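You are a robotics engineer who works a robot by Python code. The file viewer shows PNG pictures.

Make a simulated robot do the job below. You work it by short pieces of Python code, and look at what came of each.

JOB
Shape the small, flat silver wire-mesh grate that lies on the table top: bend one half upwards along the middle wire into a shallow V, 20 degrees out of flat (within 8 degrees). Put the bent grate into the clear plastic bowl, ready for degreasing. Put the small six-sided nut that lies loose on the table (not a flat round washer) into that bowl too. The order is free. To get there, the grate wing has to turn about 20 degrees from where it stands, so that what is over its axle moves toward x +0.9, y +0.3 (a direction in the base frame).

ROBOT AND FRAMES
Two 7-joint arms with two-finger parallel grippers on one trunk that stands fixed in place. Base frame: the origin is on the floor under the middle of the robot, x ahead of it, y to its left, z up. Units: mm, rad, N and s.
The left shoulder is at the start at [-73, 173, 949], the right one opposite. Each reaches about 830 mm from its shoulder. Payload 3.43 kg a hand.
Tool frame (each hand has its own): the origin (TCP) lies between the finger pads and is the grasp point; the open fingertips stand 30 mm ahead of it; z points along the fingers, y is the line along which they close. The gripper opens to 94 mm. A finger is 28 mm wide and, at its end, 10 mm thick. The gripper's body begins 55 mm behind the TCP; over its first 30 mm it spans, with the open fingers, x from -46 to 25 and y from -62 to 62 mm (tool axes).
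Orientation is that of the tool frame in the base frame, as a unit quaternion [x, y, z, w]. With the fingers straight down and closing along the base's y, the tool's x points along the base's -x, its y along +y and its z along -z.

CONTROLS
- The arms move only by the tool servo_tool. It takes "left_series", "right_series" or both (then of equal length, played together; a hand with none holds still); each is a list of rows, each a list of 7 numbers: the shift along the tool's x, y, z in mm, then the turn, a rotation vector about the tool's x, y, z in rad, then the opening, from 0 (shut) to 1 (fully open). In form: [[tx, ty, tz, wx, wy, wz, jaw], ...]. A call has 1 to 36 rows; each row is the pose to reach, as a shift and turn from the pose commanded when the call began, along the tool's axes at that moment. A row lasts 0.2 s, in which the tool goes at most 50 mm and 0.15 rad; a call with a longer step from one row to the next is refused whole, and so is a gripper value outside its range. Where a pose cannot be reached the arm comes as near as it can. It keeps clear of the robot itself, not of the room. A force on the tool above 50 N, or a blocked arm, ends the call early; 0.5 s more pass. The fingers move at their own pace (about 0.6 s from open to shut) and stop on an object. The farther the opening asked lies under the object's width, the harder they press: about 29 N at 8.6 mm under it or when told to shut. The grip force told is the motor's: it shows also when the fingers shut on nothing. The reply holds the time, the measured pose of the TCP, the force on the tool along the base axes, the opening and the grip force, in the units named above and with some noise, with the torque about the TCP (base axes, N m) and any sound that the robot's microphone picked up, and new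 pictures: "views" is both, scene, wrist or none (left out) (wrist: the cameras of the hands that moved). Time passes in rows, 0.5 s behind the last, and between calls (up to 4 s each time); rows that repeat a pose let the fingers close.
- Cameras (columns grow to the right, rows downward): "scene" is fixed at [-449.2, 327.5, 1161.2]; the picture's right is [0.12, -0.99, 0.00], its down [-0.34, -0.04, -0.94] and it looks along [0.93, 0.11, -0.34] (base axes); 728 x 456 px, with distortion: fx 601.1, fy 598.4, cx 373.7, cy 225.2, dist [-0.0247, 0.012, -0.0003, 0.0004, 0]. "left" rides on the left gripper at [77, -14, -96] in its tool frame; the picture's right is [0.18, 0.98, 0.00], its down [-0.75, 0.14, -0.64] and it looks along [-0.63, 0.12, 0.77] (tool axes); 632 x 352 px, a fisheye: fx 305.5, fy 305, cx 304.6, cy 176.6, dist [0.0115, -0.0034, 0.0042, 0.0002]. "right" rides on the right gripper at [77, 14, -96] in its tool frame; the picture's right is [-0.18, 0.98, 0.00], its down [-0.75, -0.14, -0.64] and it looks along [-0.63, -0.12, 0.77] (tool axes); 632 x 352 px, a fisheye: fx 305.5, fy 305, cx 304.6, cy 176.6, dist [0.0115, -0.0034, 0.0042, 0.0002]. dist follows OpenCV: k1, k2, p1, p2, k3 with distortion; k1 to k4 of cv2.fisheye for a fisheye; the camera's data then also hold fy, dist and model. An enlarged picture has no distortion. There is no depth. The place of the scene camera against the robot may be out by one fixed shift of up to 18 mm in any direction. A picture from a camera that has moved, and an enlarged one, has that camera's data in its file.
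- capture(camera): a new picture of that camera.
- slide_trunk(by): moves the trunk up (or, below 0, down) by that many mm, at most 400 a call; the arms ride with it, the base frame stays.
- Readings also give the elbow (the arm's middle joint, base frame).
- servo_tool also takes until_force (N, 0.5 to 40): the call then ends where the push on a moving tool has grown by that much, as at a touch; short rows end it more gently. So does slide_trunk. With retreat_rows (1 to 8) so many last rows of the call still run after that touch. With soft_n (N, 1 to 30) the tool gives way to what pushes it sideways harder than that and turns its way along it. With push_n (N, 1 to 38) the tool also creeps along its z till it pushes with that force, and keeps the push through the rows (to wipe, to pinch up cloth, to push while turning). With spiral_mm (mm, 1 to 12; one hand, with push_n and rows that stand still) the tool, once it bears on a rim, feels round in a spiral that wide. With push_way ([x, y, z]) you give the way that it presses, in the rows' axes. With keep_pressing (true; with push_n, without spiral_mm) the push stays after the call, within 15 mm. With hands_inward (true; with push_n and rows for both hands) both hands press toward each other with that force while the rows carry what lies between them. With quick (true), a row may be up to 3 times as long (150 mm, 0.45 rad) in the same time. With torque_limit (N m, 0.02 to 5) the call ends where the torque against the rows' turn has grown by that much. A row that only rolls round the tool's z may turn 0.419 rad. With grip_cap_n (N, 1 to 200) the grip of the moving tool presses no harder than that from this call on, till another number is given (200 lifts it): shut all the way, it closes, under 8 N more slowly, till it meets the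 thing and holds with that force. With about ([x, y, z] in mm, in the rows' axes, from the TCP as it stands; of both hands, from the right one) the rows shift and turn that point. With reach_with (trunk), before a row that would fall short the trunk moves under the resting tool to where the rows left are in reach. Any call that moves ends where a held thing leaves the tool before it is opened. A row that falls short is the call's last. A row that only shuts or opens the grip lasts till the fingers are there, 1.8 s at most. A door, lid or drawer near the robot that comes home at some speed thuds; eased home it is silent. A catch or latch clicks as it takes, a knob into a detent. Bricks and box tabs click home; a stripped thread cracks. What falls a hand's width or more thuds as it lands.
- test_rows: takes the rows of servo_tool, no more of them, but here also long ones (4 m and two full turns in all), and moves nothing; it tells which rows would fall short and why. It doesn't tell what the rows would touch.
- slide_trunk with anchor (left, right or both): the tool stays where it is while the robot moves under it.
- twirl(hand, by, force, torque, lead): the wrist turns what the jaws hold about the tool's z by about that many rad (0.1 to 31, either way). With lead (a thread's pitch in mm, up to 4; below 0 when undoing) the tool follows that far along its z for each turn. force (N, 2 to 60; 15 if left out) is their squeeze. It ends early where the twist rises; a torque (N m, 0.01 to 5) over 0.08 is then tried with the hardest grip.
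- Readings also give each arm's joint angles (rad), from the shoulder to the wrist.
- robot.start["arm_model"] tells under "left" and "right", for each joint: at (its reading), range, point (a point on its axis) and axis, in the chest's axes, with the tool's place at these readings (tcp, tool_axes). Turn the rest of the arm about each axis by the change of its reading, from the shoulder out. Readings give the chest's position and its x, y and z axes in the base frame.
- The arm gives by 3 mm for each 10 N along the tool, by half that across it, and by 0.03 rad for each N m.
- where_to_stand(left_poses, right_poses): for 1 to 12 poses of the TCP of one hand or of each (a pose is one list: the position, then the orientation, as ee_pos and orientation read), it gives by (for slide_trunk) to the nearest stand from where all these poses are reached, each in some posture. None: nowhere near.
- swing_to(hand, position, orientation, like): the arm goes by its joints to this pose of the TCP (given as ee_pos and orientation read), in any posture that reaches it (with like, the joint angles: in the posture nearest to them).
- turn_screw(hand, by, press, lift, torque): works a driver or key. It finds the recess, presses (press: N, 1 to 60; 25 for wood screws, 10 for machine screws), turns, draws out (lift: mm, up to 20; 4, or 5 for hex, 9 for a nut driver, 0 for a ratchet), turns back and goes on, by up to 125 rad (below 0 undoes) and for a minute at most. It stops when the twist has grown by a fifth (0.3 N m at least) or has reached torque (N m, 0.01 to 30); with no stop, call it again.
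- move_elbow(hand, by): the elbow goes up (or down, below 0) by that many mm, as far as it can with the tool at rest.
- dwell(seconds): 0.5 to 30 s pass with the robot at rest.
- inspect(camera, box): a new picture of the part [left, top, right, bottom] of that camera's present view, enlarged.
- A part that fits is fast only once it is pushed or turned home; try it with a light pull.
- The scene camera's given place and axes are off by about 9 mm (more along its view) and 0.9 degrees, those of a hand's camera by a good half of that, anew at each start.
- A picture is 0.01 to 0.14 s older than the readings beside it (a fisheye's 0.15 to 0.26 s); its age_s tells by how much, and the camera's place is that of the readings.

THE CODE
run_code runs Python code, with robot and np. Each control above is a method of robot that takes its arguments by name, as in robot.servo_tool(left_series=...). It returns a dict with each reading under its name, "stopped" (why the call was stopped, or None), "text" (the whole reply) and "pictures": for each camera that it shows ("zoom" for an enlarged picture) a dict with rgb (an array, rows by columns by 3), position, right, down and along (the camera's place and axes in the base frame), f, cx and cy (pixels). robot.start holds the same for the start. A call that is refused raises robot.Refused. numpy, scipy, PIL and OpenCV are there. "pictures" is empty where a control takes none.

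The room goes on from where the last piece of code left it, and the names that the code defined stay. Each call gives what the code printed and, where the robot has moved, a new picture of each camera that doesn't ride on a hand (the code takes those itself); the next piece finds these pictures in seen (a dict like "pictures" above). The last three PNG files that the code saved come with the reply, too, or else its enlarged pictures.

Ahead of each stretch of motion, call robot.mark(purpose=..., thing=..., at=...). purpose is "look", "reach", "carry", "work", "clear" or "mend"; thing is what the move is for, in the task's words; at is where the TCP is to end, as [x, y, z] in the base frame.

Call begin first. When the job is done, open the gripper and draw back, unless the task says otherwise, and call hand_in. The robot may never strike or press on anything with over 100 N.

Request:
begin()

```text
The code runs in /workdir/runs/start0.
t: 0.0
left_ee_pos: [45.2, 526.5, 1061.8]
left_orientation: [0.0, 1.0, 0.0, 0.0]
left_force: [0.7, 0.4, -1.0]
left_moment: [-0.01, 0.0, 0.01]
left_grip_width: 94.2
left_gripper_force: 0.0
left_joint angles: [0.869, -0.288, -0.286, 1.569, -0.056, 1.461, -1.196]
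left_elbow: [-61.1, 245.3, 1266.1]
right_ee_pos: [361.4, 38.4, 1025.7]
right_orientation: [0.0, 1.0, 0.001, 0.0]
right_force: [-0.1, -1.0, -0.4]
right_moment: [0.0, -0.03, -0.02]
right_grip_width: 94.4
right_gripper_force: 0.0
right_joint angles: [-0.674, 0.538, 0.045, 1.152, -0.401, 1.552, 0.71]
right_elbow: [126.9, -146.0, 1203.4]
trunk travel left (down, up): [-228.0, 108.0]
chest position: [-101.1, -0.2, 955.2]
chest axes: [[0.9849, 0.0, -0.1734], [0.0, 1.0, 0.0], [0.1734, 0.0, 0.9849]]
at 0 s; pictures: scene
```

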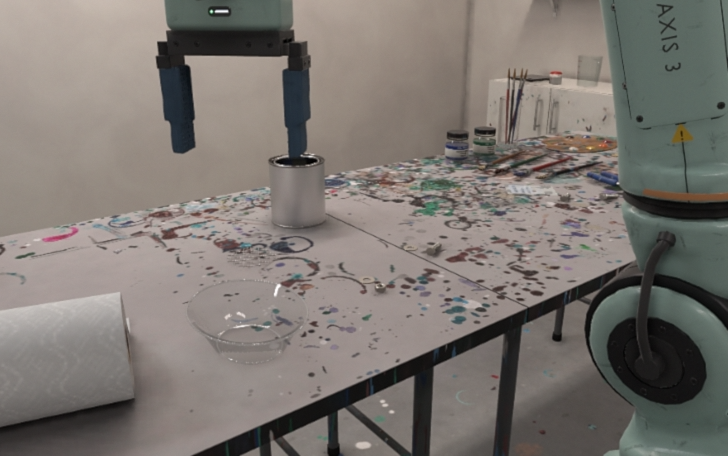

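```python
from PIL import Image
import json
print(robot.start.keys())
print(json.dumps(robot.start['arm_model'],default=lambda o:np.round(o,3).tolist())[:3000])
def save(p,name,s=1):
    im=Image.fromarray(p['rgb'] if isinstance(p,dict) else p)
    if s!=1: im=im.resize((int(im.width*s),int(im.height*s)),Image.LANCZOS)
    im.save(name)
sc=robot.start['pictures']['scene']
print({k:v for k,v in sc.items() if k!='rgb'})
r=robot.inspect(camera='scene',box=[170,200,470,380]); z1=r['pictures']['zoom']; save(z1,'z1.png'); print({k:v for k,v in z1.items() if k!='rgb'}, z1['rgb'].shape)
L0=robot.capture(camera='left')['pictures']['left']; save(L0,'L0.png',2)
R0=robot.capture(camera='right')['pictures']['right']; save(R0,'R0.png',2)
print({k:v for k,v in L0.items() if k!='rgb'})
print({k:v for k,v in R0.items() if k!='rgb'})
```

```text
dict_keys(['stopped', 'text', 't', 'left_ee_pos', 'left_orientation', 'left_force', 'left_moment', 'left_grip_width', 'left_gripper_force', 'left_joint angles', 'left_elbow', 'right_ee_pos', 'right_orientation', 'right_force', 'right_moment', 'right_grip_width', 'right_gripper_force', 'right_joint angles', 'right_elbow', 'trunk travel left (down, up)', 'chest position', 'chest axes', 'pictures', 'arm_model'])
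{"left": {"at": [0.86882, -0.2878, -0.28623, 1.5687, -0.05655, 1.46032, -1.19555], "range": [[-2.25147, 2.25147], [-1.46608, 2.05949], [-2.56563, 2.56563], [0.03491, 2.56563], [-2.86234, 2.86234], [-2.00713, 2.00713], [-3.00197, 3.00197]], "point": [[30.0, 119.2, -148.5], [30.0, 173.4, 0.0], [12.3, 185.6, 94.3], [-15.7, 246.6, 312.7], [13.8, 339.0, 342.9], [90.3, 526.2, 333.7], [102.4, 526.2, 264.8]], "axis": [[0.0, 0.3429, 0.9394], [-0.7636, 0.6065, -0.2214], [0.1833, -0.1252, -0.9751], [-0.9074, 0.3602, -0.2168], [-0.378, -0.9247, 0.0456], [-0.9163, 0.3666, -0.1613], [-0.1733, 0.0001, 0.9849]], "slides": [false, false, false, false, false, false, false], "tcp": [125.8, 526.2, 131.8], "tool_axes": [[-0.9849, 0.0001, -0.1733], [0.0001, 1.0, -0.0001], [0.1733, -0.0001, -0.9849]]}, "right": {"at": [-0.67317, 0.53843, 0.04608, 1.15192, -0.40143, 1.5509, 0.71105], "range": [[-2.25147, 2.25147], [-1.46608, 2.05949], [-2.56563, 2.56563], [0.03491, 2.56563], [-2.86234, 2.86234], [-2.00713, 2.00713], [-3.00197, 3.00197]], "point": [[30.0, -119.2, -148.5], [30.0, -173.4, 0.0], [68.8, -172.9, 88.6], [182.0, -146.3, 285.2], [257.1, -94.2, 329.7], [408.8, 37.9, 352.4], [420.9, 37.9, 283.4]], "axis": [[0.0, 0.3429, -0.9394], [-0.6235, 0.7344, 0.2681], [0.4009, 0.0059, 0.9161], [-0.6538, 0.7024, 0.2815], [0.7494, 0.6526, 0.1119], [-0.6429, 0.7576, -0.1132], [0.1735, 0.0, -0.9849]], "slides": [false, false, false, false, false, false, false], "tcp": [444.3, 37.9, 150.5], "tool_axes": [[-0.9849, -0.0002, -0.1735], [-0.0002, 1.0, 0.0], [0.1735, 0.0, -0.9849]]}}
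{'position': array([-449.2,  327.5, 1161.2]), 'right': array([ 0.1188, -0.9929,  0.    ]), 'down': array([-0.3387, -0.0405, -0.94  ]), 'along': array([ 0.9334,  0.1116, -0.3411]), 'f': 601.1, 'cx': 373.7, 'cy': 225.2, 'fy': 598.4, 'dist': array([-0.0247,  0.012 , -0.0003,  0.0004,  0.    ]), 'model': 'radial', 'age_s': 0.015}
{'position': array([-449.2,  327.5, 1161.2]), 'right': array([ 0.1188, -0.9929,  0.    ]), 'down': array([-0.3387, -0.0405, -0.94  ]), 'along': array([ 0.9334,  0.1116, -0.3411]), 'f': 1453.0, 'cx': 494.7, 'cy': 68.5, 'age_s': 0.015} (453, 728, 3)
{'position': array([ -31.2,  512.8, 1158.6]), 'right': array([-1.829e-01,  9.831e-01,  4.000e-04]), 'down': array([0.7544, 0.1401, 0.6413]), 'along': array([ 0.6305,  0.1176, -0.7673]), 'f': 305.5, 'cx': 304.6, 'cy': 176.6, 'fy': 305.0, 'dist': array([ 0.0115, -0.0034,  0.0042,  0.0002]), 'model': 'fisheye', 'age_s': 0.205}
{'position': array([ 284.9,   52.3, 1122.4]), 'right': array([ 1.849e-01,  9.827e-01, -6.000e-04]), 'down': array([ 0.7534, -0.1414,  0.6423]), 'along': array([ 0.6311, -0.1192, -0.7664]), 'f': 305.5, 'cx': 304.6, 'cy': 176.6, 'fy': 305.0, 'dist': array([ 0.0115, -0.0034,  0.0042,  0.0002]), 'model': 'fisheye', 'age_s': 0.225}
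at 0 s; pictures: z1.png, L0.png, R0.png
```

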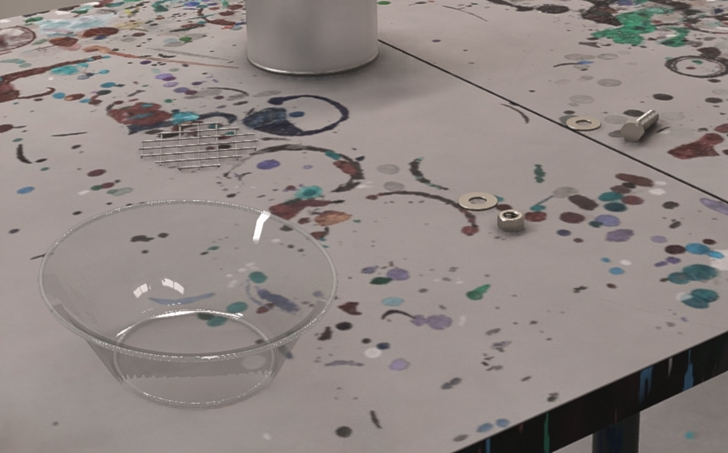

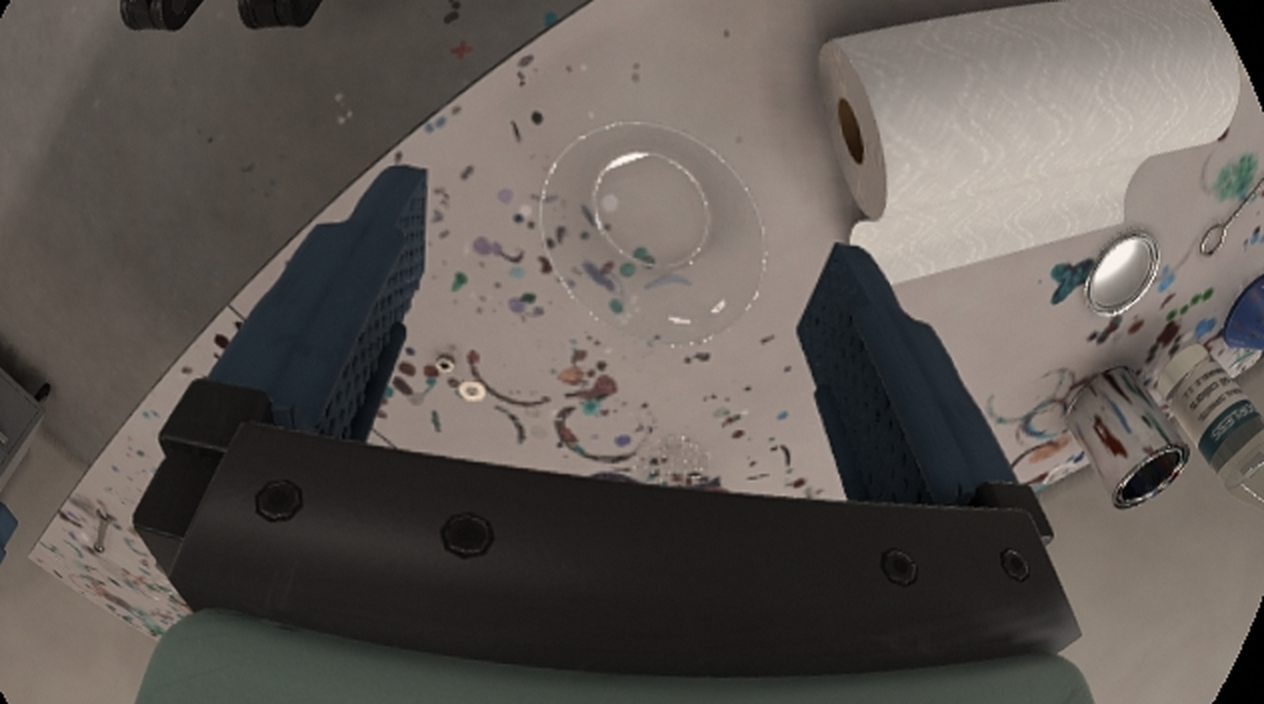

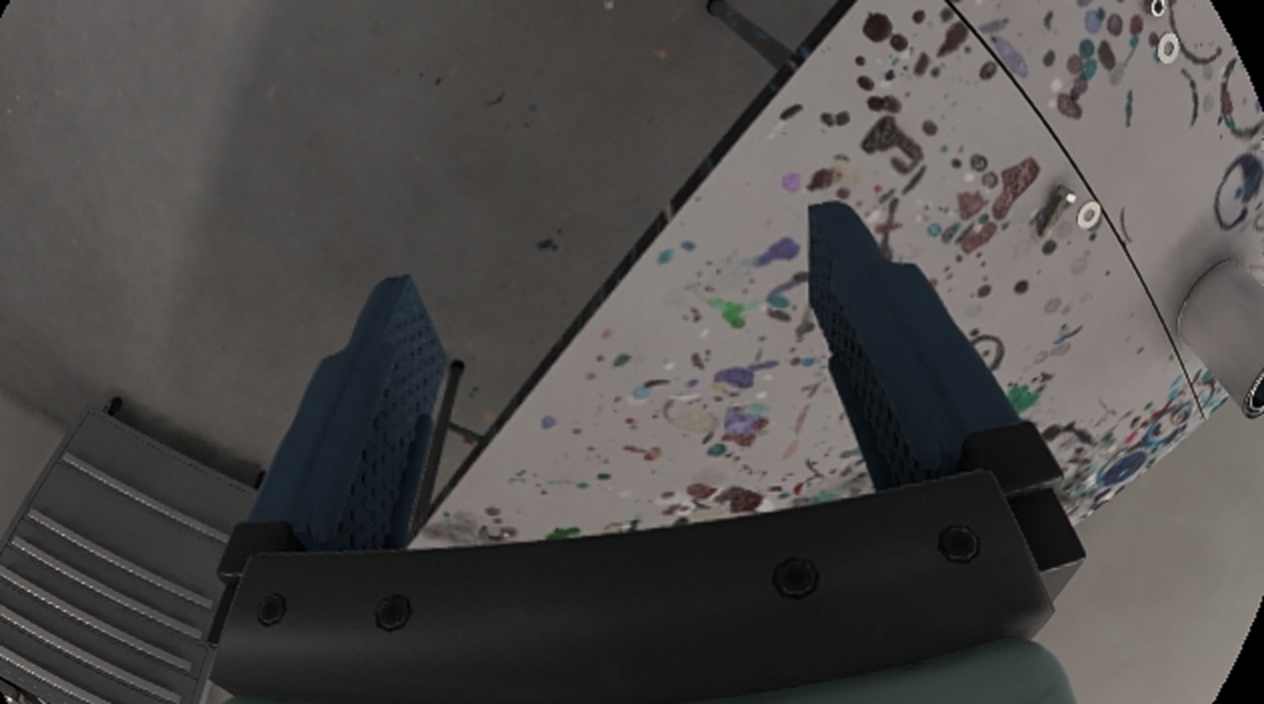

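```python
import cv2
from scipy.spatial.transform import Rotation as Rot
def camR(p): return np.stack([p['right'],p['down'],p['along']],1).astype(float)
def ray(p,u,v):
    fx=p['f'];fy=p.get('fy',fx)
    K=np.array([[fx,0,p['cx']],[0,fy,p['cy']],[0,0,1.]])
    pt=np.array([[[u,v]]],float)
    if p.get('model')=='fisheye': n=cv2.fisheye.undistortPoints(pt,K,np.array(p['dist'],float))[0,0]
    elif p.get('model')=='radial': n=cv2.undistortPoints(pt,K,np.array(p['dist'],float))[0,0]
    else: n=np.array([(u-p['cx'])/fx,(v-p['cy'])/fy])
    d=camR(p)@np.array([n[0],n[1],1.]); return np.array(p['position'],float),d/np.linalg.norm(d)
def proj(p,X):
    X=np.atleast_2d(np.array(X,float)); c=(X-p['position'])@camR(p)
    fx=p['f'];fy=p.get('fy',fx)
    K=np.array([[fx,0,p['cx']],[0,fy,p['cy']],[0,0,1.]])
    if p.get('model')=='fisheye': return cv2.fisheye.projectPoints(c[None],np.zeros(3),np.zeros(3),K,np.array(p['dist'],float))[0][0]
    if p.get('model')=='radial': return cv2.projectPoints(c,np.zeros(3),np.zeros(3),K,np.array(p['dist'],float))[0][:,0]
    return np.stack([c[:,0]/c[:,2]*fx+p['cx'],c[:,1]/c[:,2]*fy+p['cy']],1)
def tri(*obs):
    A=np.zeros((3,3));b=np.zeros(3);rs=[]
    for p,u,v in obs:
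        o,d=ray(p,u,v);M=np.eye(3)-np.outer(d,d);A+=M;b+=M@o;rs.append((o,M))
    X=np.linalg.solve(A,b); return X,[round(float(np.linalg.norm(M@(X-o))),1) for o,M in rs]
def onz(p,u,v,z):
    o,d=ray(p,u,v); return o+d*(z-o[2])/d[2]
np.set_printoptions(precision=2,suppress=True)
print('washer',tri((z1,478,201),(L0,236,195.5),(R0,584.2,24)))
print('washer',tri((z1,478,201),(L0,236,195.5)),tri((z1,478,201),(R0,584.2,24)),tri((L0,236,195.5),(R0,584.2,24)))
print('nut',tri((z1,511,215),(L0,222.5,182.5),(R0,579,3.5)))
print('washer2',tri((z1,583,124),(R0,544.3,107)))
r=robot.inspect(camera='scene',box=[205,230,305,292]); z2=r['pictures']['zoom']; save(z2,'z2.png',1.5)
r=robot.inspect(camera='left',box=[290,190,390,255]); z3=r['pictures']['zoom']; save(z3,'z3.png',1.5)
r=robot.inspect(camera='scene',box=[345,235,455,305]); z4=r['pictures']['zoom']; save(z4,'z4.png',1.5)
```

```text
washer (array([367.7 , 447.81, 766.71]), [13.5, 13.6, 0.9])
washer (array([366.52, 447.58, 767.05]), [13.6, 13.6]) (array([365.49, 436.12, 776.47]), [1.3, 1.3]) (array([369.51, 458.93, 756.09]), [1.6, 1.6])
nut (array([336.33, 423.61, 772.68]), [13.8, 14.1, 1.4])
washer2 (array([498.26, 379.53, 777.98]), [2.1, 2.1])
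at 0 s; pictures: z2.png, z3.png, z4.png
```

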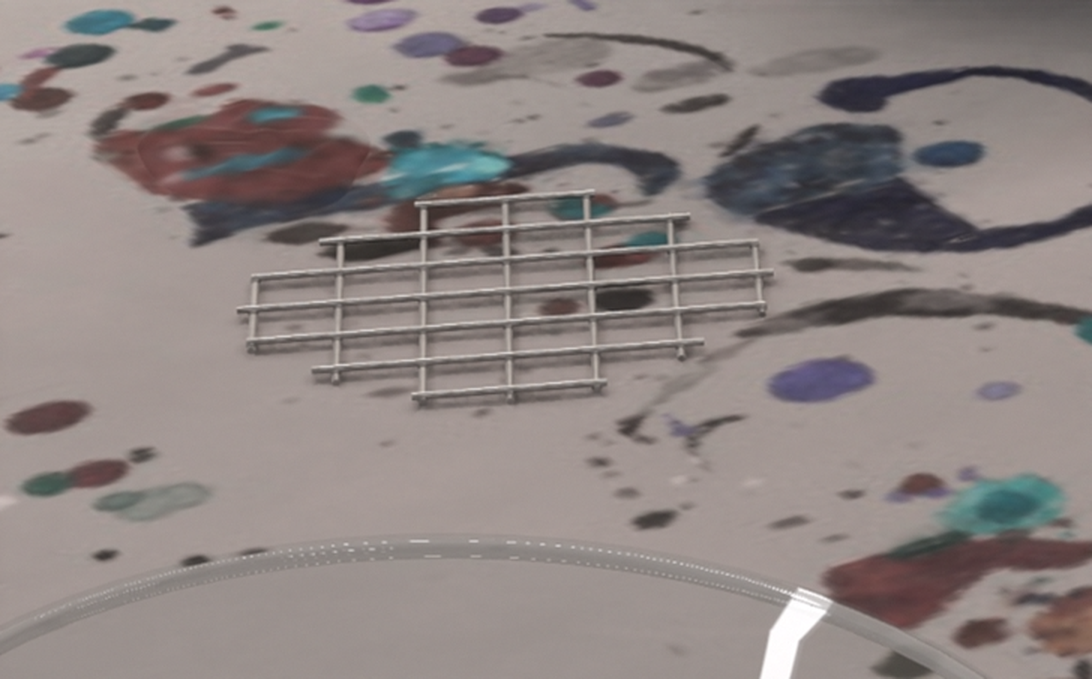

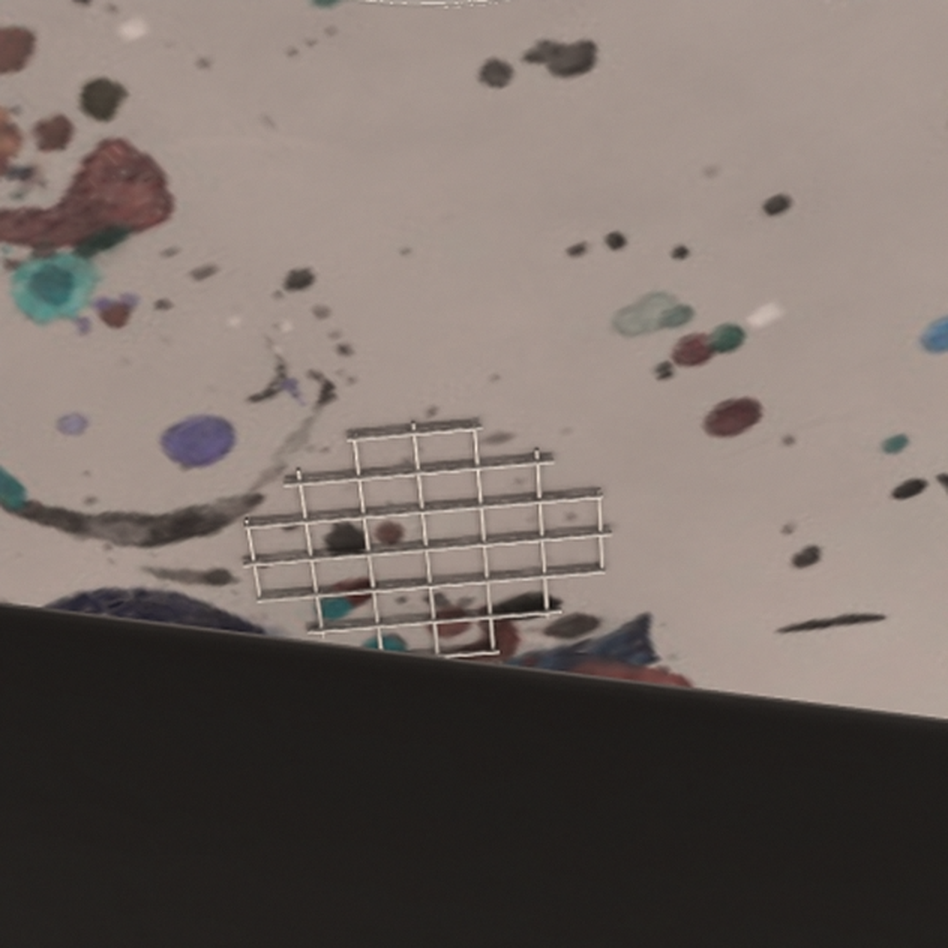

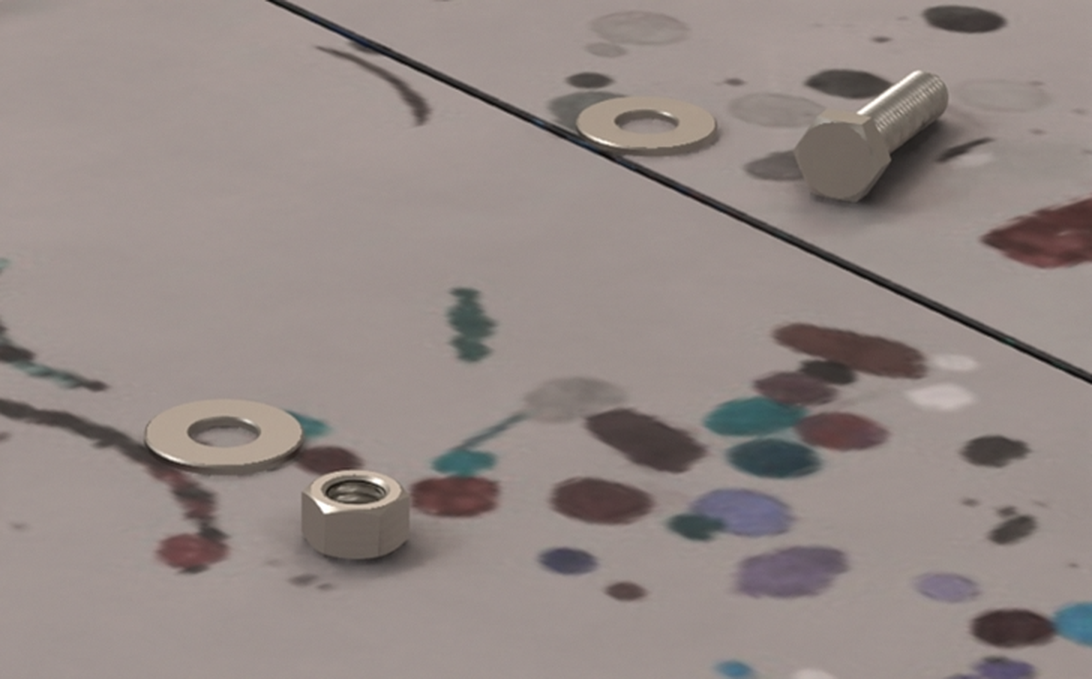

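```python
print({k:v for k,v in z3.items() if k!='rgb'}, z3['rgb'].shape)
def insp(cam,box):
    r=robot.inspect(camera=cam,box=[int(b) for b in box]); p=r['pictures']['zoom']; p['cam']=cam; p['r']={k:v for k,v in r.items() if k!='pictures'}; return p
a=insp('left',[190,50,400,260]); print(a['r'])
LA=a; save(a,'a.png',1.5)
f1=insp('scene',[140,30,330,170]); save(f1,'b.png',1.5)
RA=insp('right',[430,0,620,190]); save(RA,'c.png',1.5)
```

```text
{'position': array([ -31.2,  512.8, 1158.6]), 'right': array([-0.18,  0.98,  0.  ]), 'down': array([0.75, 0.14, 0.64]), 'along': array([ 0.63,  0.12, -0.77]), 'f': 1849.1, 'cx': 89.9, 'cy': 25.8, 'age_s': 0.205} (632, 632, 3)
{'stopped': None, 'text': '2.72 times; it has an f, cx and cy of its own', '2.72 times; it has an f, cx and cy of its own': ''}
at 0 s; pictures: a.png, b.png, c.png
```

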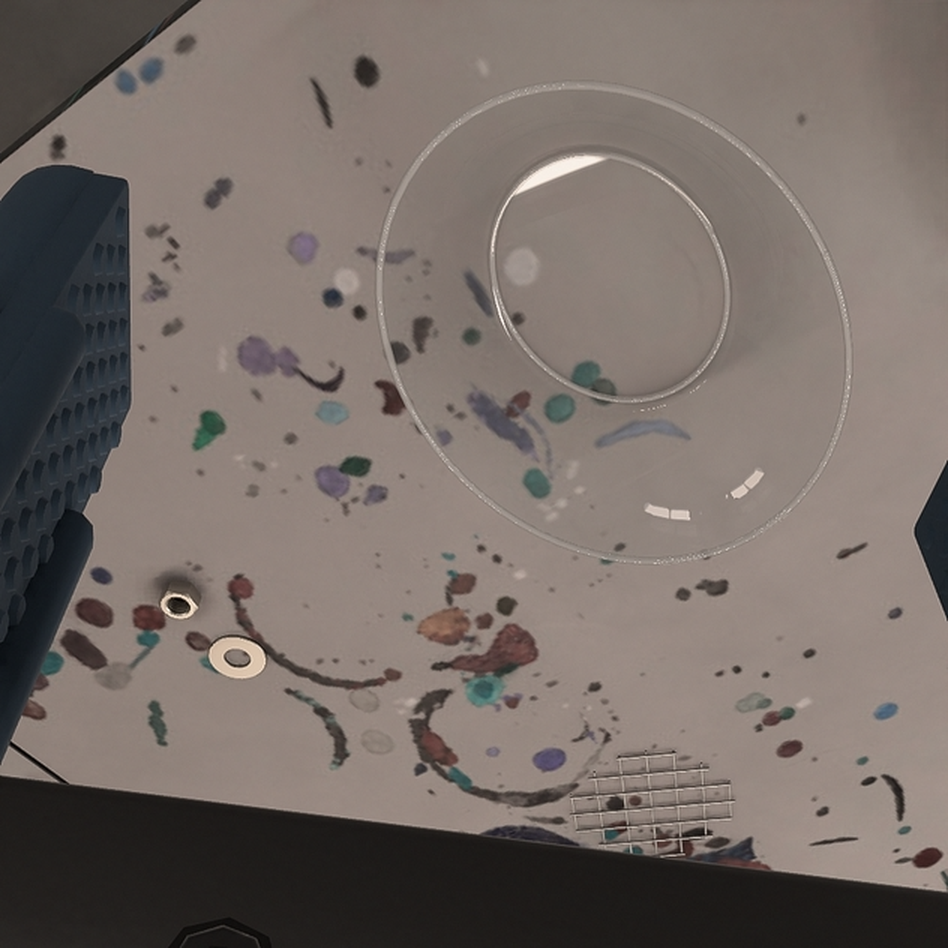

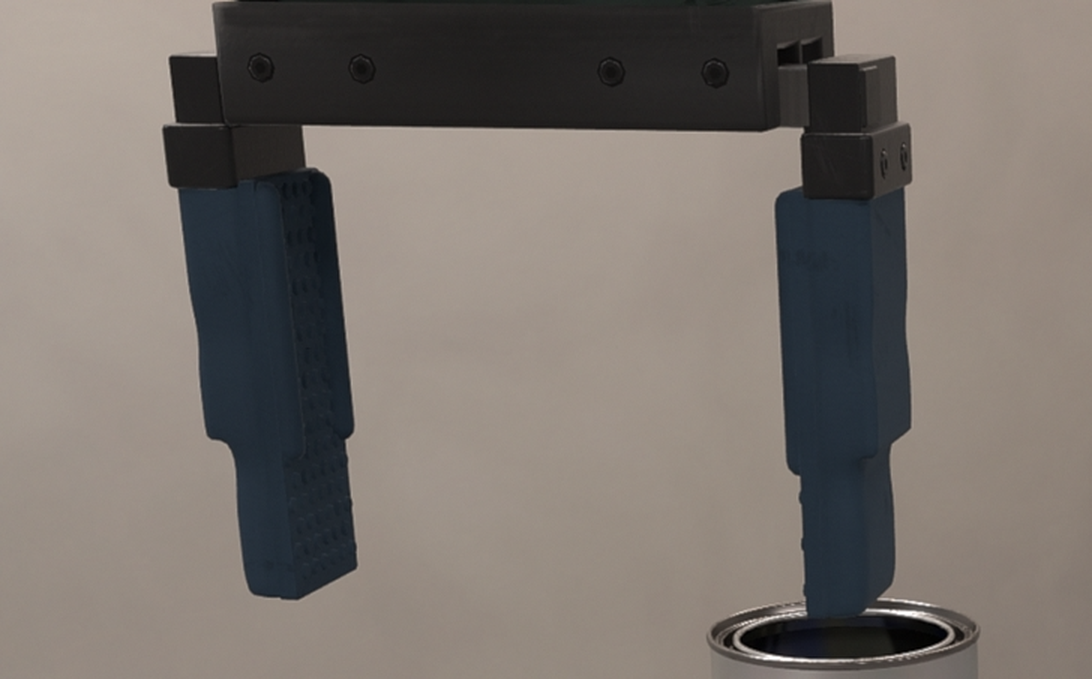

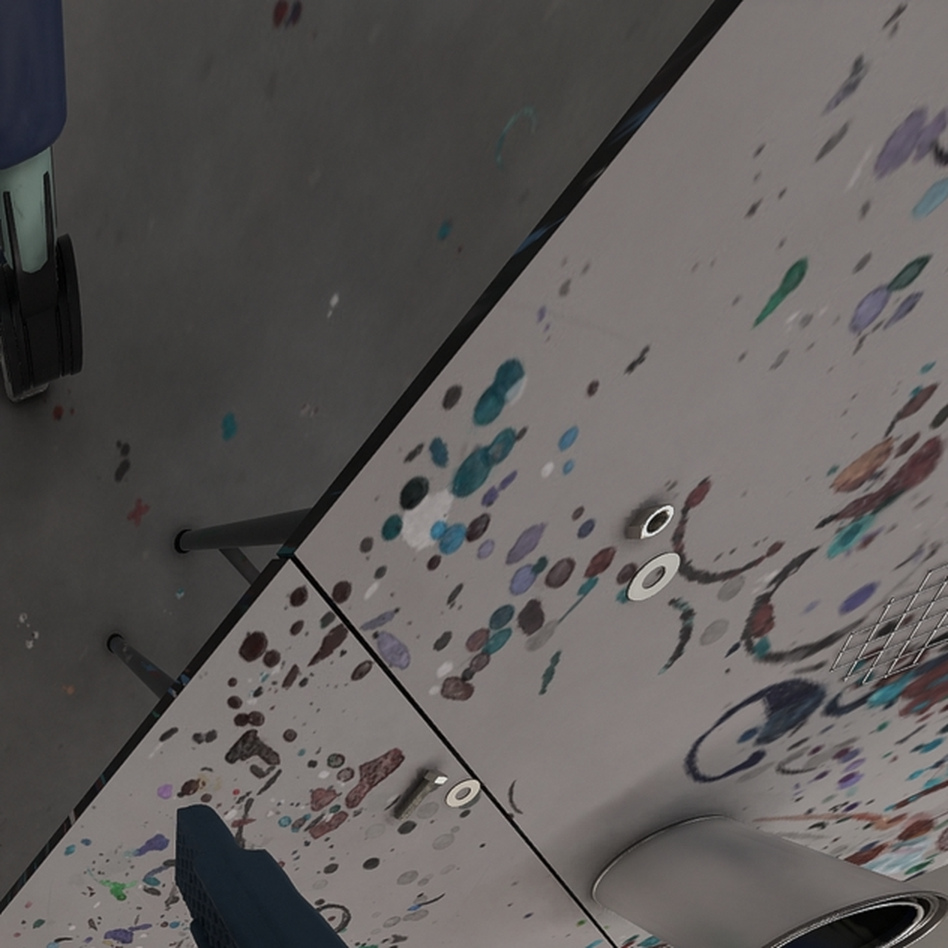

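```python
from scipy.optimize import least_squares
S=dict(robot.start)
def pose(hand,r=None):
    r=r or S
    return np.array(r[hand+'_ee_pos'],float),Rot.from_quat(r[hand+'_orientation']).as_matrix()
CAL={'left':np.zeros(6),'right':np.zeros(6),'scene':np.zeros(6)}
def corr(p,cal=None):
    c=(cal or CAL)[p['cam']]; R=camR(p); q=dict(p)
    u,_,vt=np.linalg.svd(R); R=u@vt
    q['position']=p['position']+R@c[:3]; R2=R@Rot.from_rotvec(c[3:]).as_matrix()
    q['right'],q['down'],q['along']=R2.T; return q
def ortho(p,x0,x1,y0,y1,z,s=2):
    # image: up=+x, right=-y
    xs=x1-np.arange(int((x1-x0)*s))/s; ys=y1-np.arange(int((y1-y0)*s))/s
    X,Y=np.meshgrid(xs,ys,indexing='ij'); P=np.stack([X.ravel(),Y.ravel(),np.full(X.size,z)],1)
    uv=proj(p,P).reshape(X.shape+(2,)).astype(np.float32)
    uv[((P-p['position'])@p['along']).reshape(X.shape)<1]=-100
    return cv2.remap(p['rgb'],uv[...,0],uv[...,1],cv2.INTER_CUBIC),uv
z1['cam']='scene';z2['cam']='scene';z4['cam']='scene';z3['cam']='left';L0['cam']='left';R0['cam']='right';sc['cam']='scene'
SA=insp('scene',[200,190,520,390])
sift=cv2.SIFT_create(contrastThreshold=0.015)
def match(p,q,reg,z,s=2,maxd=60,th=1.5):
    a,ua=ortho(corr(p),*reg,z,s); b,ub=ortho(corr(q),*reg,z,s)
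    ka,da=sift.detectAndCompute(cv2.cvtColor(a,cv2.COLOR_RGB2GRAY),None); kb,db=sift.detectAndCompute(cv2.cvtColor(b,cv2.COLOR_RGB2GRAY),None)
    m=[x for x,y in cv2.BFMatcher().knnMatch(da,db,k=2) if x.distance<0.8*y.distance]
    A=np.float32([ka[x.queryIdx].pt for x in m]);B=np.float32([kb[x.trainIdx].pt for x in m])
    k=np.linalg.norm(A-B,axis=1)<maxd*s;A=A[k];B=B[k]
    H,inl=cv2.findHomography(A,B,cv2.RANSAC,th); inl=inl[:,0]>0;A=A[inl];B=B[inl]
    f=lambda uv,P:cv2.remap(uv,P[None,:,0].copy(),P[None,:,1].copy(),cv2.INTER_LINEAR)[0]
    print('matches',len(A),'shift',(B-A).mean(0)/s)
    return p,q,f(ua,A),f(ub,B)
def onzs(p,uv,z):
    d=np.stack([(uv[:,0]-p['cx'])/p['f'],(uv[:,1]-p['cy'])/p['f'],np.ones(len(uv))],1)@camR(p).T
    return p['position']+d*((z-p['position'][2])/d[:,2])[:,None]
reg=(100,650,200,750)
M=[match(LA,SA,reg,765),match(LA,RA,reg,765),match(RA,SA,reg,765)]
def bundle(M,zprior=(765,30),extra=None):
    def un(x): return {'left':x[0:6],'right':x[6:12],'scene':x[12:18]}
    def res(x):
        c=un(x);out=[]
        for p,q,A,B in M:
            e=(onzs(corr(p,c),A,x[18])-onzs(corr(q,c),B,x[18]))[:,:2]
            out.append(e.ravel()/0.5*min(1,np.sqrt(20/len(A))))
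        out+= [x[0:3]/3,x[3:6]/0.006,x[6:9]/3,x[9:12]/0.006,x[12:15]/10,x[15:18]/0.01,[(x[18]-zprior[0])/zprior[1]]]
        if extra: out.append(extra(c,x[18]))
        return np.concatenate(out)
    x0=np.r_[CAL['left'],CAL['right'],CAL['scene'],zprior[0]]
    s=least_squares(res,x0,x_scale=np.r_[([1]*3+[.002]*3)*3,1])
    sd=np.sqrt(np.diag(np.linalg.inv(s.jac.T@s.jac)))
    print('cost',s.cost,len(s.fun),'z',s.x[18],sd[18])
    for k,v in un(s.x).items(): print(k,v[:3],np.degrees(v[3:]),un(sd)[k][:3])
    return un(s.x),s.x[18]
CAL,ZT=bundle(M)
reg=(0,700,100,850)
a,_=ortho(corr(L0),*reg,ZT,1.3);b,_=ortho(corr(sc),*reg,ZT,1.3);c,_=ortho(corr(LA),*reg,ZT,1.3)
for im in (a,b,c):
    for x in range(0,701,100):
        for y in range(100,851,100):
            pt=(int((850-y)*1.3),int((700-x)*1.3)); cv2.circle(im,pt,2,(255,0,0),-1); cv2.putText(im,f'{x},{y}',pt,0,0.4,(255,255,0),1)
save(a,'a.png');save(b,'b.png');save(c,'c.png')
```

```text
matches 285 shift [ 20.47 -27.87]
matches 277 shift [ 12.51 -10.54]
matches 457 shift [ 10.03 -17.74]
cost 17.3905969326843 2057 z 761.4673974834914 3.537610274606941
left [-1.99  2.82  1.79] [-0.15  0.08 -0.46] [2.71 2.34 2.28]
right [-0.47 -1.61 -1.32] [0.25 0.27 0.42] [2.59 2.52 2.46]
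scene [-17.75   8.88 -12.32] [ 0.03 -0.35 -0.45] [3.09 2.62 4.41]
at 0 s; pictures: a.png, b.png, c.png
```

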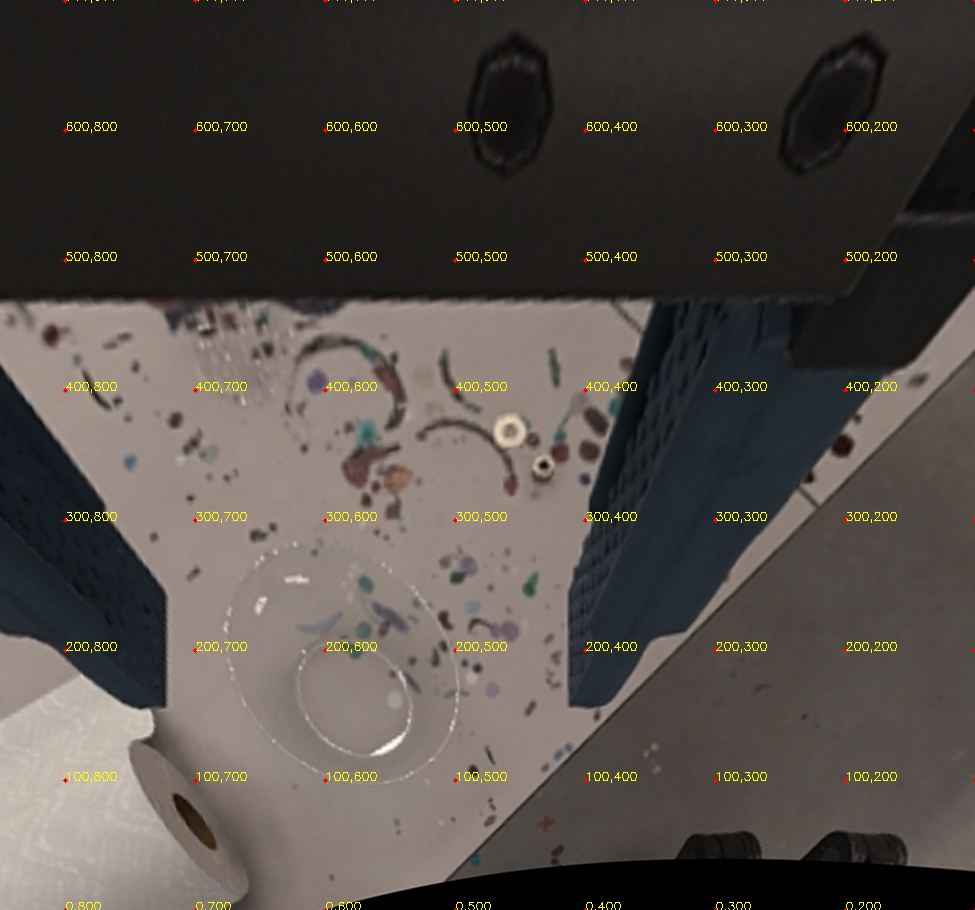

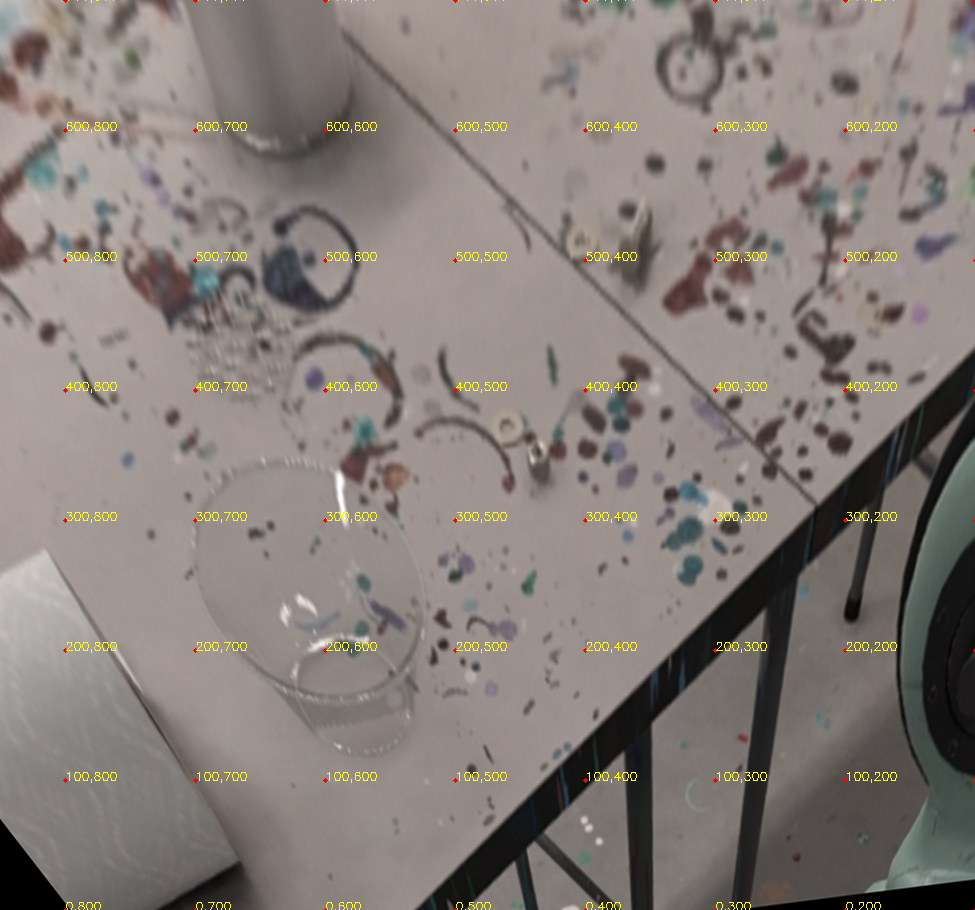

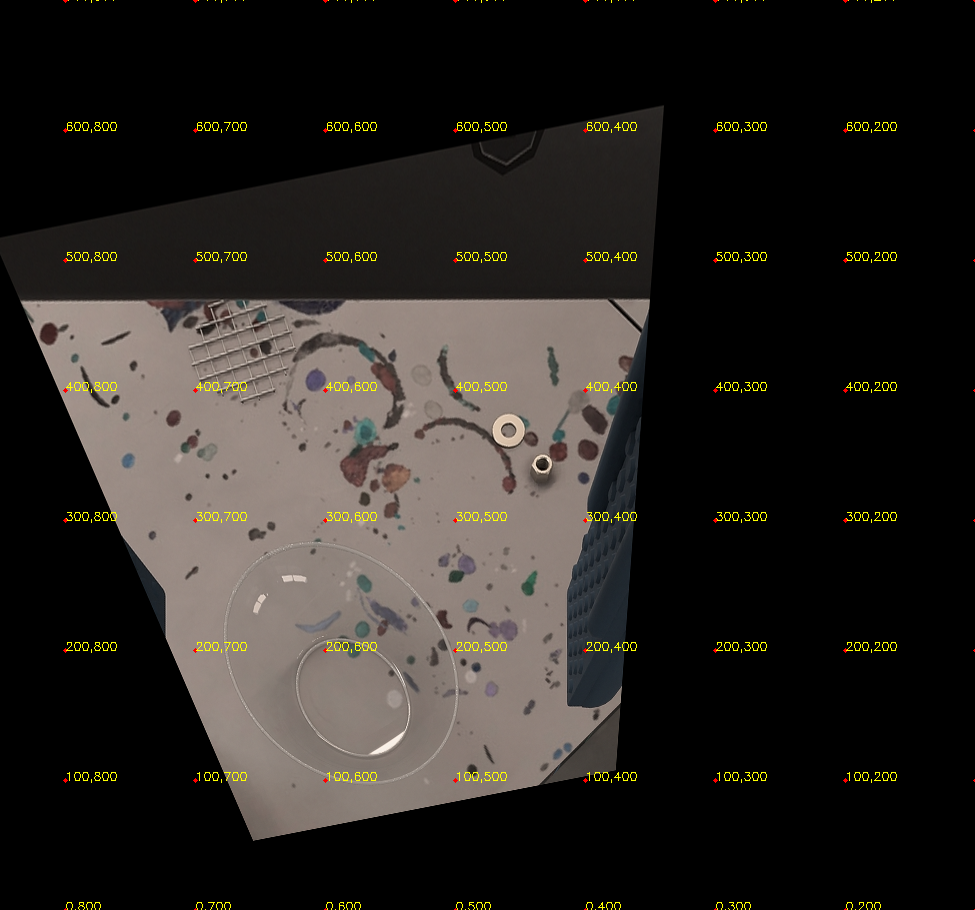

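```python
def P15(u,v,s=1.5): return (u+0.5)/s-0.5,(v+0.5)/s-0.5
# grate nodes in z2 (i along d, j along h)
nodes={(0,0):(508,290),(0,3):(252,309),(0,-3):(759,273),(3,0):(505,197.5),(-3,0):(510,390),(3,1):(423,203),(3,-1):(587,192),(-3,1):(422,396),(-3,-1):(597,383),(1,3):(254,276),(-1,3):(251,342),(1,-3):(755,242),(-1,-3):(761,305)}
ij=np.array(list(nodes.keys()),float);X=np.array([onz(corr(z2),*P15(*v),ZT+2) for v in nodes.values()])
co=np.linalg.lstsq(np.c_[ij,np.ones(len(ij))],X[:,:2],rcond=None)[0];print(co,np.linalg.norm(co[:2],axis=1),np.degrees(np.arctan2(co[:2,1],co[:2,0])))
print('mid wire len',np.linalg.norm(onz(corr(z2),*P15(237,310),ZT+2)-onz(corr(z2),*P15(774,272),ZT+2)))
print('nut top',tri((corr(LA),*P15(179,604)),(corr(z4),*P15(356,490)),(corr(RA),*P15(658,521))))
print('nut width',np.linalg.norm(onz(corr(z4),*P15(302,520),ZT+5)-onz(corr(z4),*P15(410,520),ZT+5)))
print('washer',tri((corr(LA),*P15(237,657)),(corr(z4),*P15(224,433)),(corr(RA),*P15(654,577))))
# bowl rim
rimL=[(570,84),(470,108),(400,190),(380,285),(410,410),(500,510),(660,561),(790,505),(849,360),(810,230),(700,120)]
rimS=[(41,275),(80,228),(190,202),(290,222),(336,280),(290,338),(190,357),(90,335)]
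for h in (50,55,60,65,70):
    A=np.array([onz(corr(LA),*P15(*v),ZT+h) for v in rimL])[:,:2];B=np.array([onz(corr(z1),*v,ZT+h) for v in rimS])[:,:2]
    print(h,np.hstack(cv2.fitEllipse(A.astype(np.float32))),np.hstack(cv2.fitEllipse(B.astype(np.float32))))
def Rdown(yaw): return Rot.from_euler('z',yaw,degrees=True).as_matrix()@np.diag([-1,1,-1.])
def PQ(p,R): return [float(x) for x in np.r_[p,Rot.from_matrix(R).as_quat()]]
for yaw in (17,107,-73):
    print(yaw,robot.where_to_stand(left_poses=[PQ([429,663,791],Rdown(yaw))])['text'])
print(robot.where_to_stand(left_poses=[PQ([335,433,791],Rdown(45))])['text'])
```

```text
[[ 12.19   4.12]
 [ -4.08  12.08]
 [429.39 662.93]] [12.87 12.75] [ 18.68 108.63]
mid wire len 81.19085106992996
nut top (array([335.65, 434.7 , 769.41]), [0.6, 0.6, 0.4])
nut width 16.50753186999422
washer (array([367.73, 459.29, 762.89]), [0.2, 0.3, 0.4])
50 [162.65 578.06 137.71 177.17 131.05] [161.9  576.46 138.51 173.92 132.22]
55 [159.91 577.11 135.73 174.62 131.05] [152.82 573.09 136.51 171.41 132.22]
60 [157.18 576.15 133.75 172.07 131.05] [143.74 569.72 134.51 168.89 132.22]
65 [154.44 575.19 131.77 169.53 131.05] [134.66 566.34 132.5  166.37 132.22]
70 [151.7  574.23 129.79 166.98 131.05] [125.58 562.97 130.5  163.86 132.22]
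17 by: None
107 by: None
-73 by: None
by: 0.0
at 0 s; pictures: scene
```

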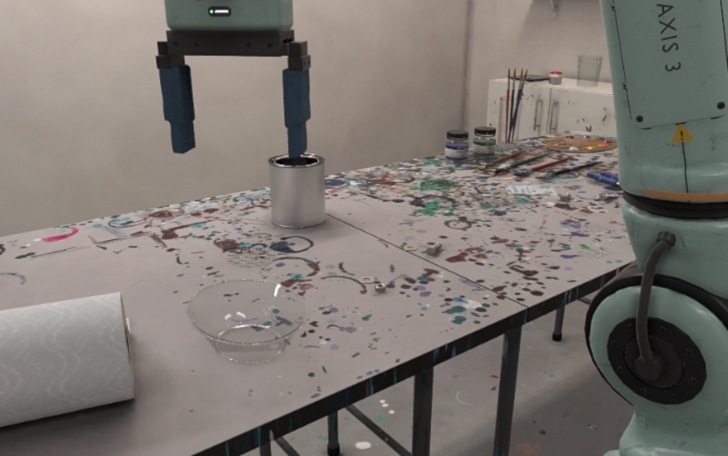

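```python
AM=robot.start['arm_model']
def chest(r=None):
    r=r or S
    return np.array(r['chest position'],float),np.array(r['chest axes'],float).T
def fk(hand,q,r=None,full=False):
    m=AM[hand];R=np.eye(3);t=np.zeros(3);pts=[]
    for i in range(7):
        a=np.array(m['axis'][i]);a=a/np.linalg.norm(a);p=np.array(m['point'][i]);pts.append(R@p+t)
        Ri=cv2.Rodrigues(a*(q[i]-m['at'][i]))[0]
        t=t+R@(p-Ri@p);R=R@Ri
    cp,cR=chest(r)
    P=cp+cR@(R@np.array(m['tcp'])+t);Rt=cR@R@np.array(m['tool_axes']).T
    if full: return P,Rt,np.array([cp+cR@p for p in pts])
    return P,Rt
for h in('left','right'):
    P,R,pts=fk(h,S[h+'_joint angles'],full=True);print(P,R,pts)
P,R,pts=fk('left',[0,0,0,0.035,0,0,0],full=True);print(np.linalg.norm(pts[5]-pts[1]))
for e in (0.2,0.3,0.4,0.5,0.6,0.8):
    P,R,pts=fk('left',[0,0,0,e,0,0,0],full=True);print(e,np.linalg.norm(pts[5]-pts[1]))
def Rtilt(yaw,t): return Rdown(yaw)@Rot.from_euler('y',-t,degrees=True).as_matrix()
print(Rtilt(18.6,20))
G=np.array([429.4,662.9,ZT])
for t in (5,10,15,20,25,30,35):
    R=Rtilt(18.6,t);p=G-R@np.array([11,0,30])
    print(t,p,robot.where_to_stand(left_poses=[PQ(p,R)])['text'])
for back in (20,40,60,80,100):
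    p=G+[-back*.715,-back*.7,30];print(back,robot.where_to_stand(left_poses=[PQ(p,Rdown(18.6))])['text'])
f2=insp('scene',[150,105,230,160]); save(f2,'a.png',1.5)
g2=insp('scene',[222,240,290,280]); save(g2,'b.png',2)
f3=insp('left',[160,70,250,160]); save(f3,'c.png',1.5)
```

```text
[  45.7   525.74 1063.18] [[-1.  0.  0.]
 [ 0.  1. -0.]
 [-0. -0. -1.]] [[ -97.3   119.    803.74]
 [ -71.55  173.2   950.  ]
 [ -72.64  185.38 1045.95]
 [ -62.37  246.34 1265.92]
 [ -28.07  338.74 1290.54]
 [  45.69  525.93 1268.19]
 [  45.68  525.87 1198.23]]
[ 362.36   37.51 1026.58] [[-1. -0. -0.]
 [-0.  1. -0.]
 [ 0. -0. -1.]] [[ -97.3  -119.4   803.74]
 [ -71.55 -173.6   950.  ]
 [ -18.02 -173.1  1030.56]
 [ 127.46 -146.5  1204.65]
 [ 209.14  -94.42 1235.49]
 [ 362.52   37.64 1231.59]
 [ 362.43   37.6  1161.53]]
621.2667440033749
0.2 624.1078520582263
0.3 623.7668319060592
0.4 621.8691711101555
0.5 618.4196342971547
0.6 613.4268836883736
0.8 598.8657461729284
[[-0.89 -0.32  0.32]
 [-0.3   0.95  0.11]
 [-0.34  0.   -0.94]]
5 [437.31 665.56 792.31] by: None
10 [434.73 664.69 792.92] by: None
15 [432.11 663.81 793.29] by: None
20 [429.47 662.92 793.42] by: None
25 [426.83 662.04 793.31] by: None
30 [424.21 661.15 792.95] by: 100.0
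35 [421.63 660.29 792.35] by: 100.0
20 by: None
40 by: None
60 by: None
80 by: 100.0
100 by: 100.0
at 0 s; pictures: scene, a.png, b.png, c.png
```

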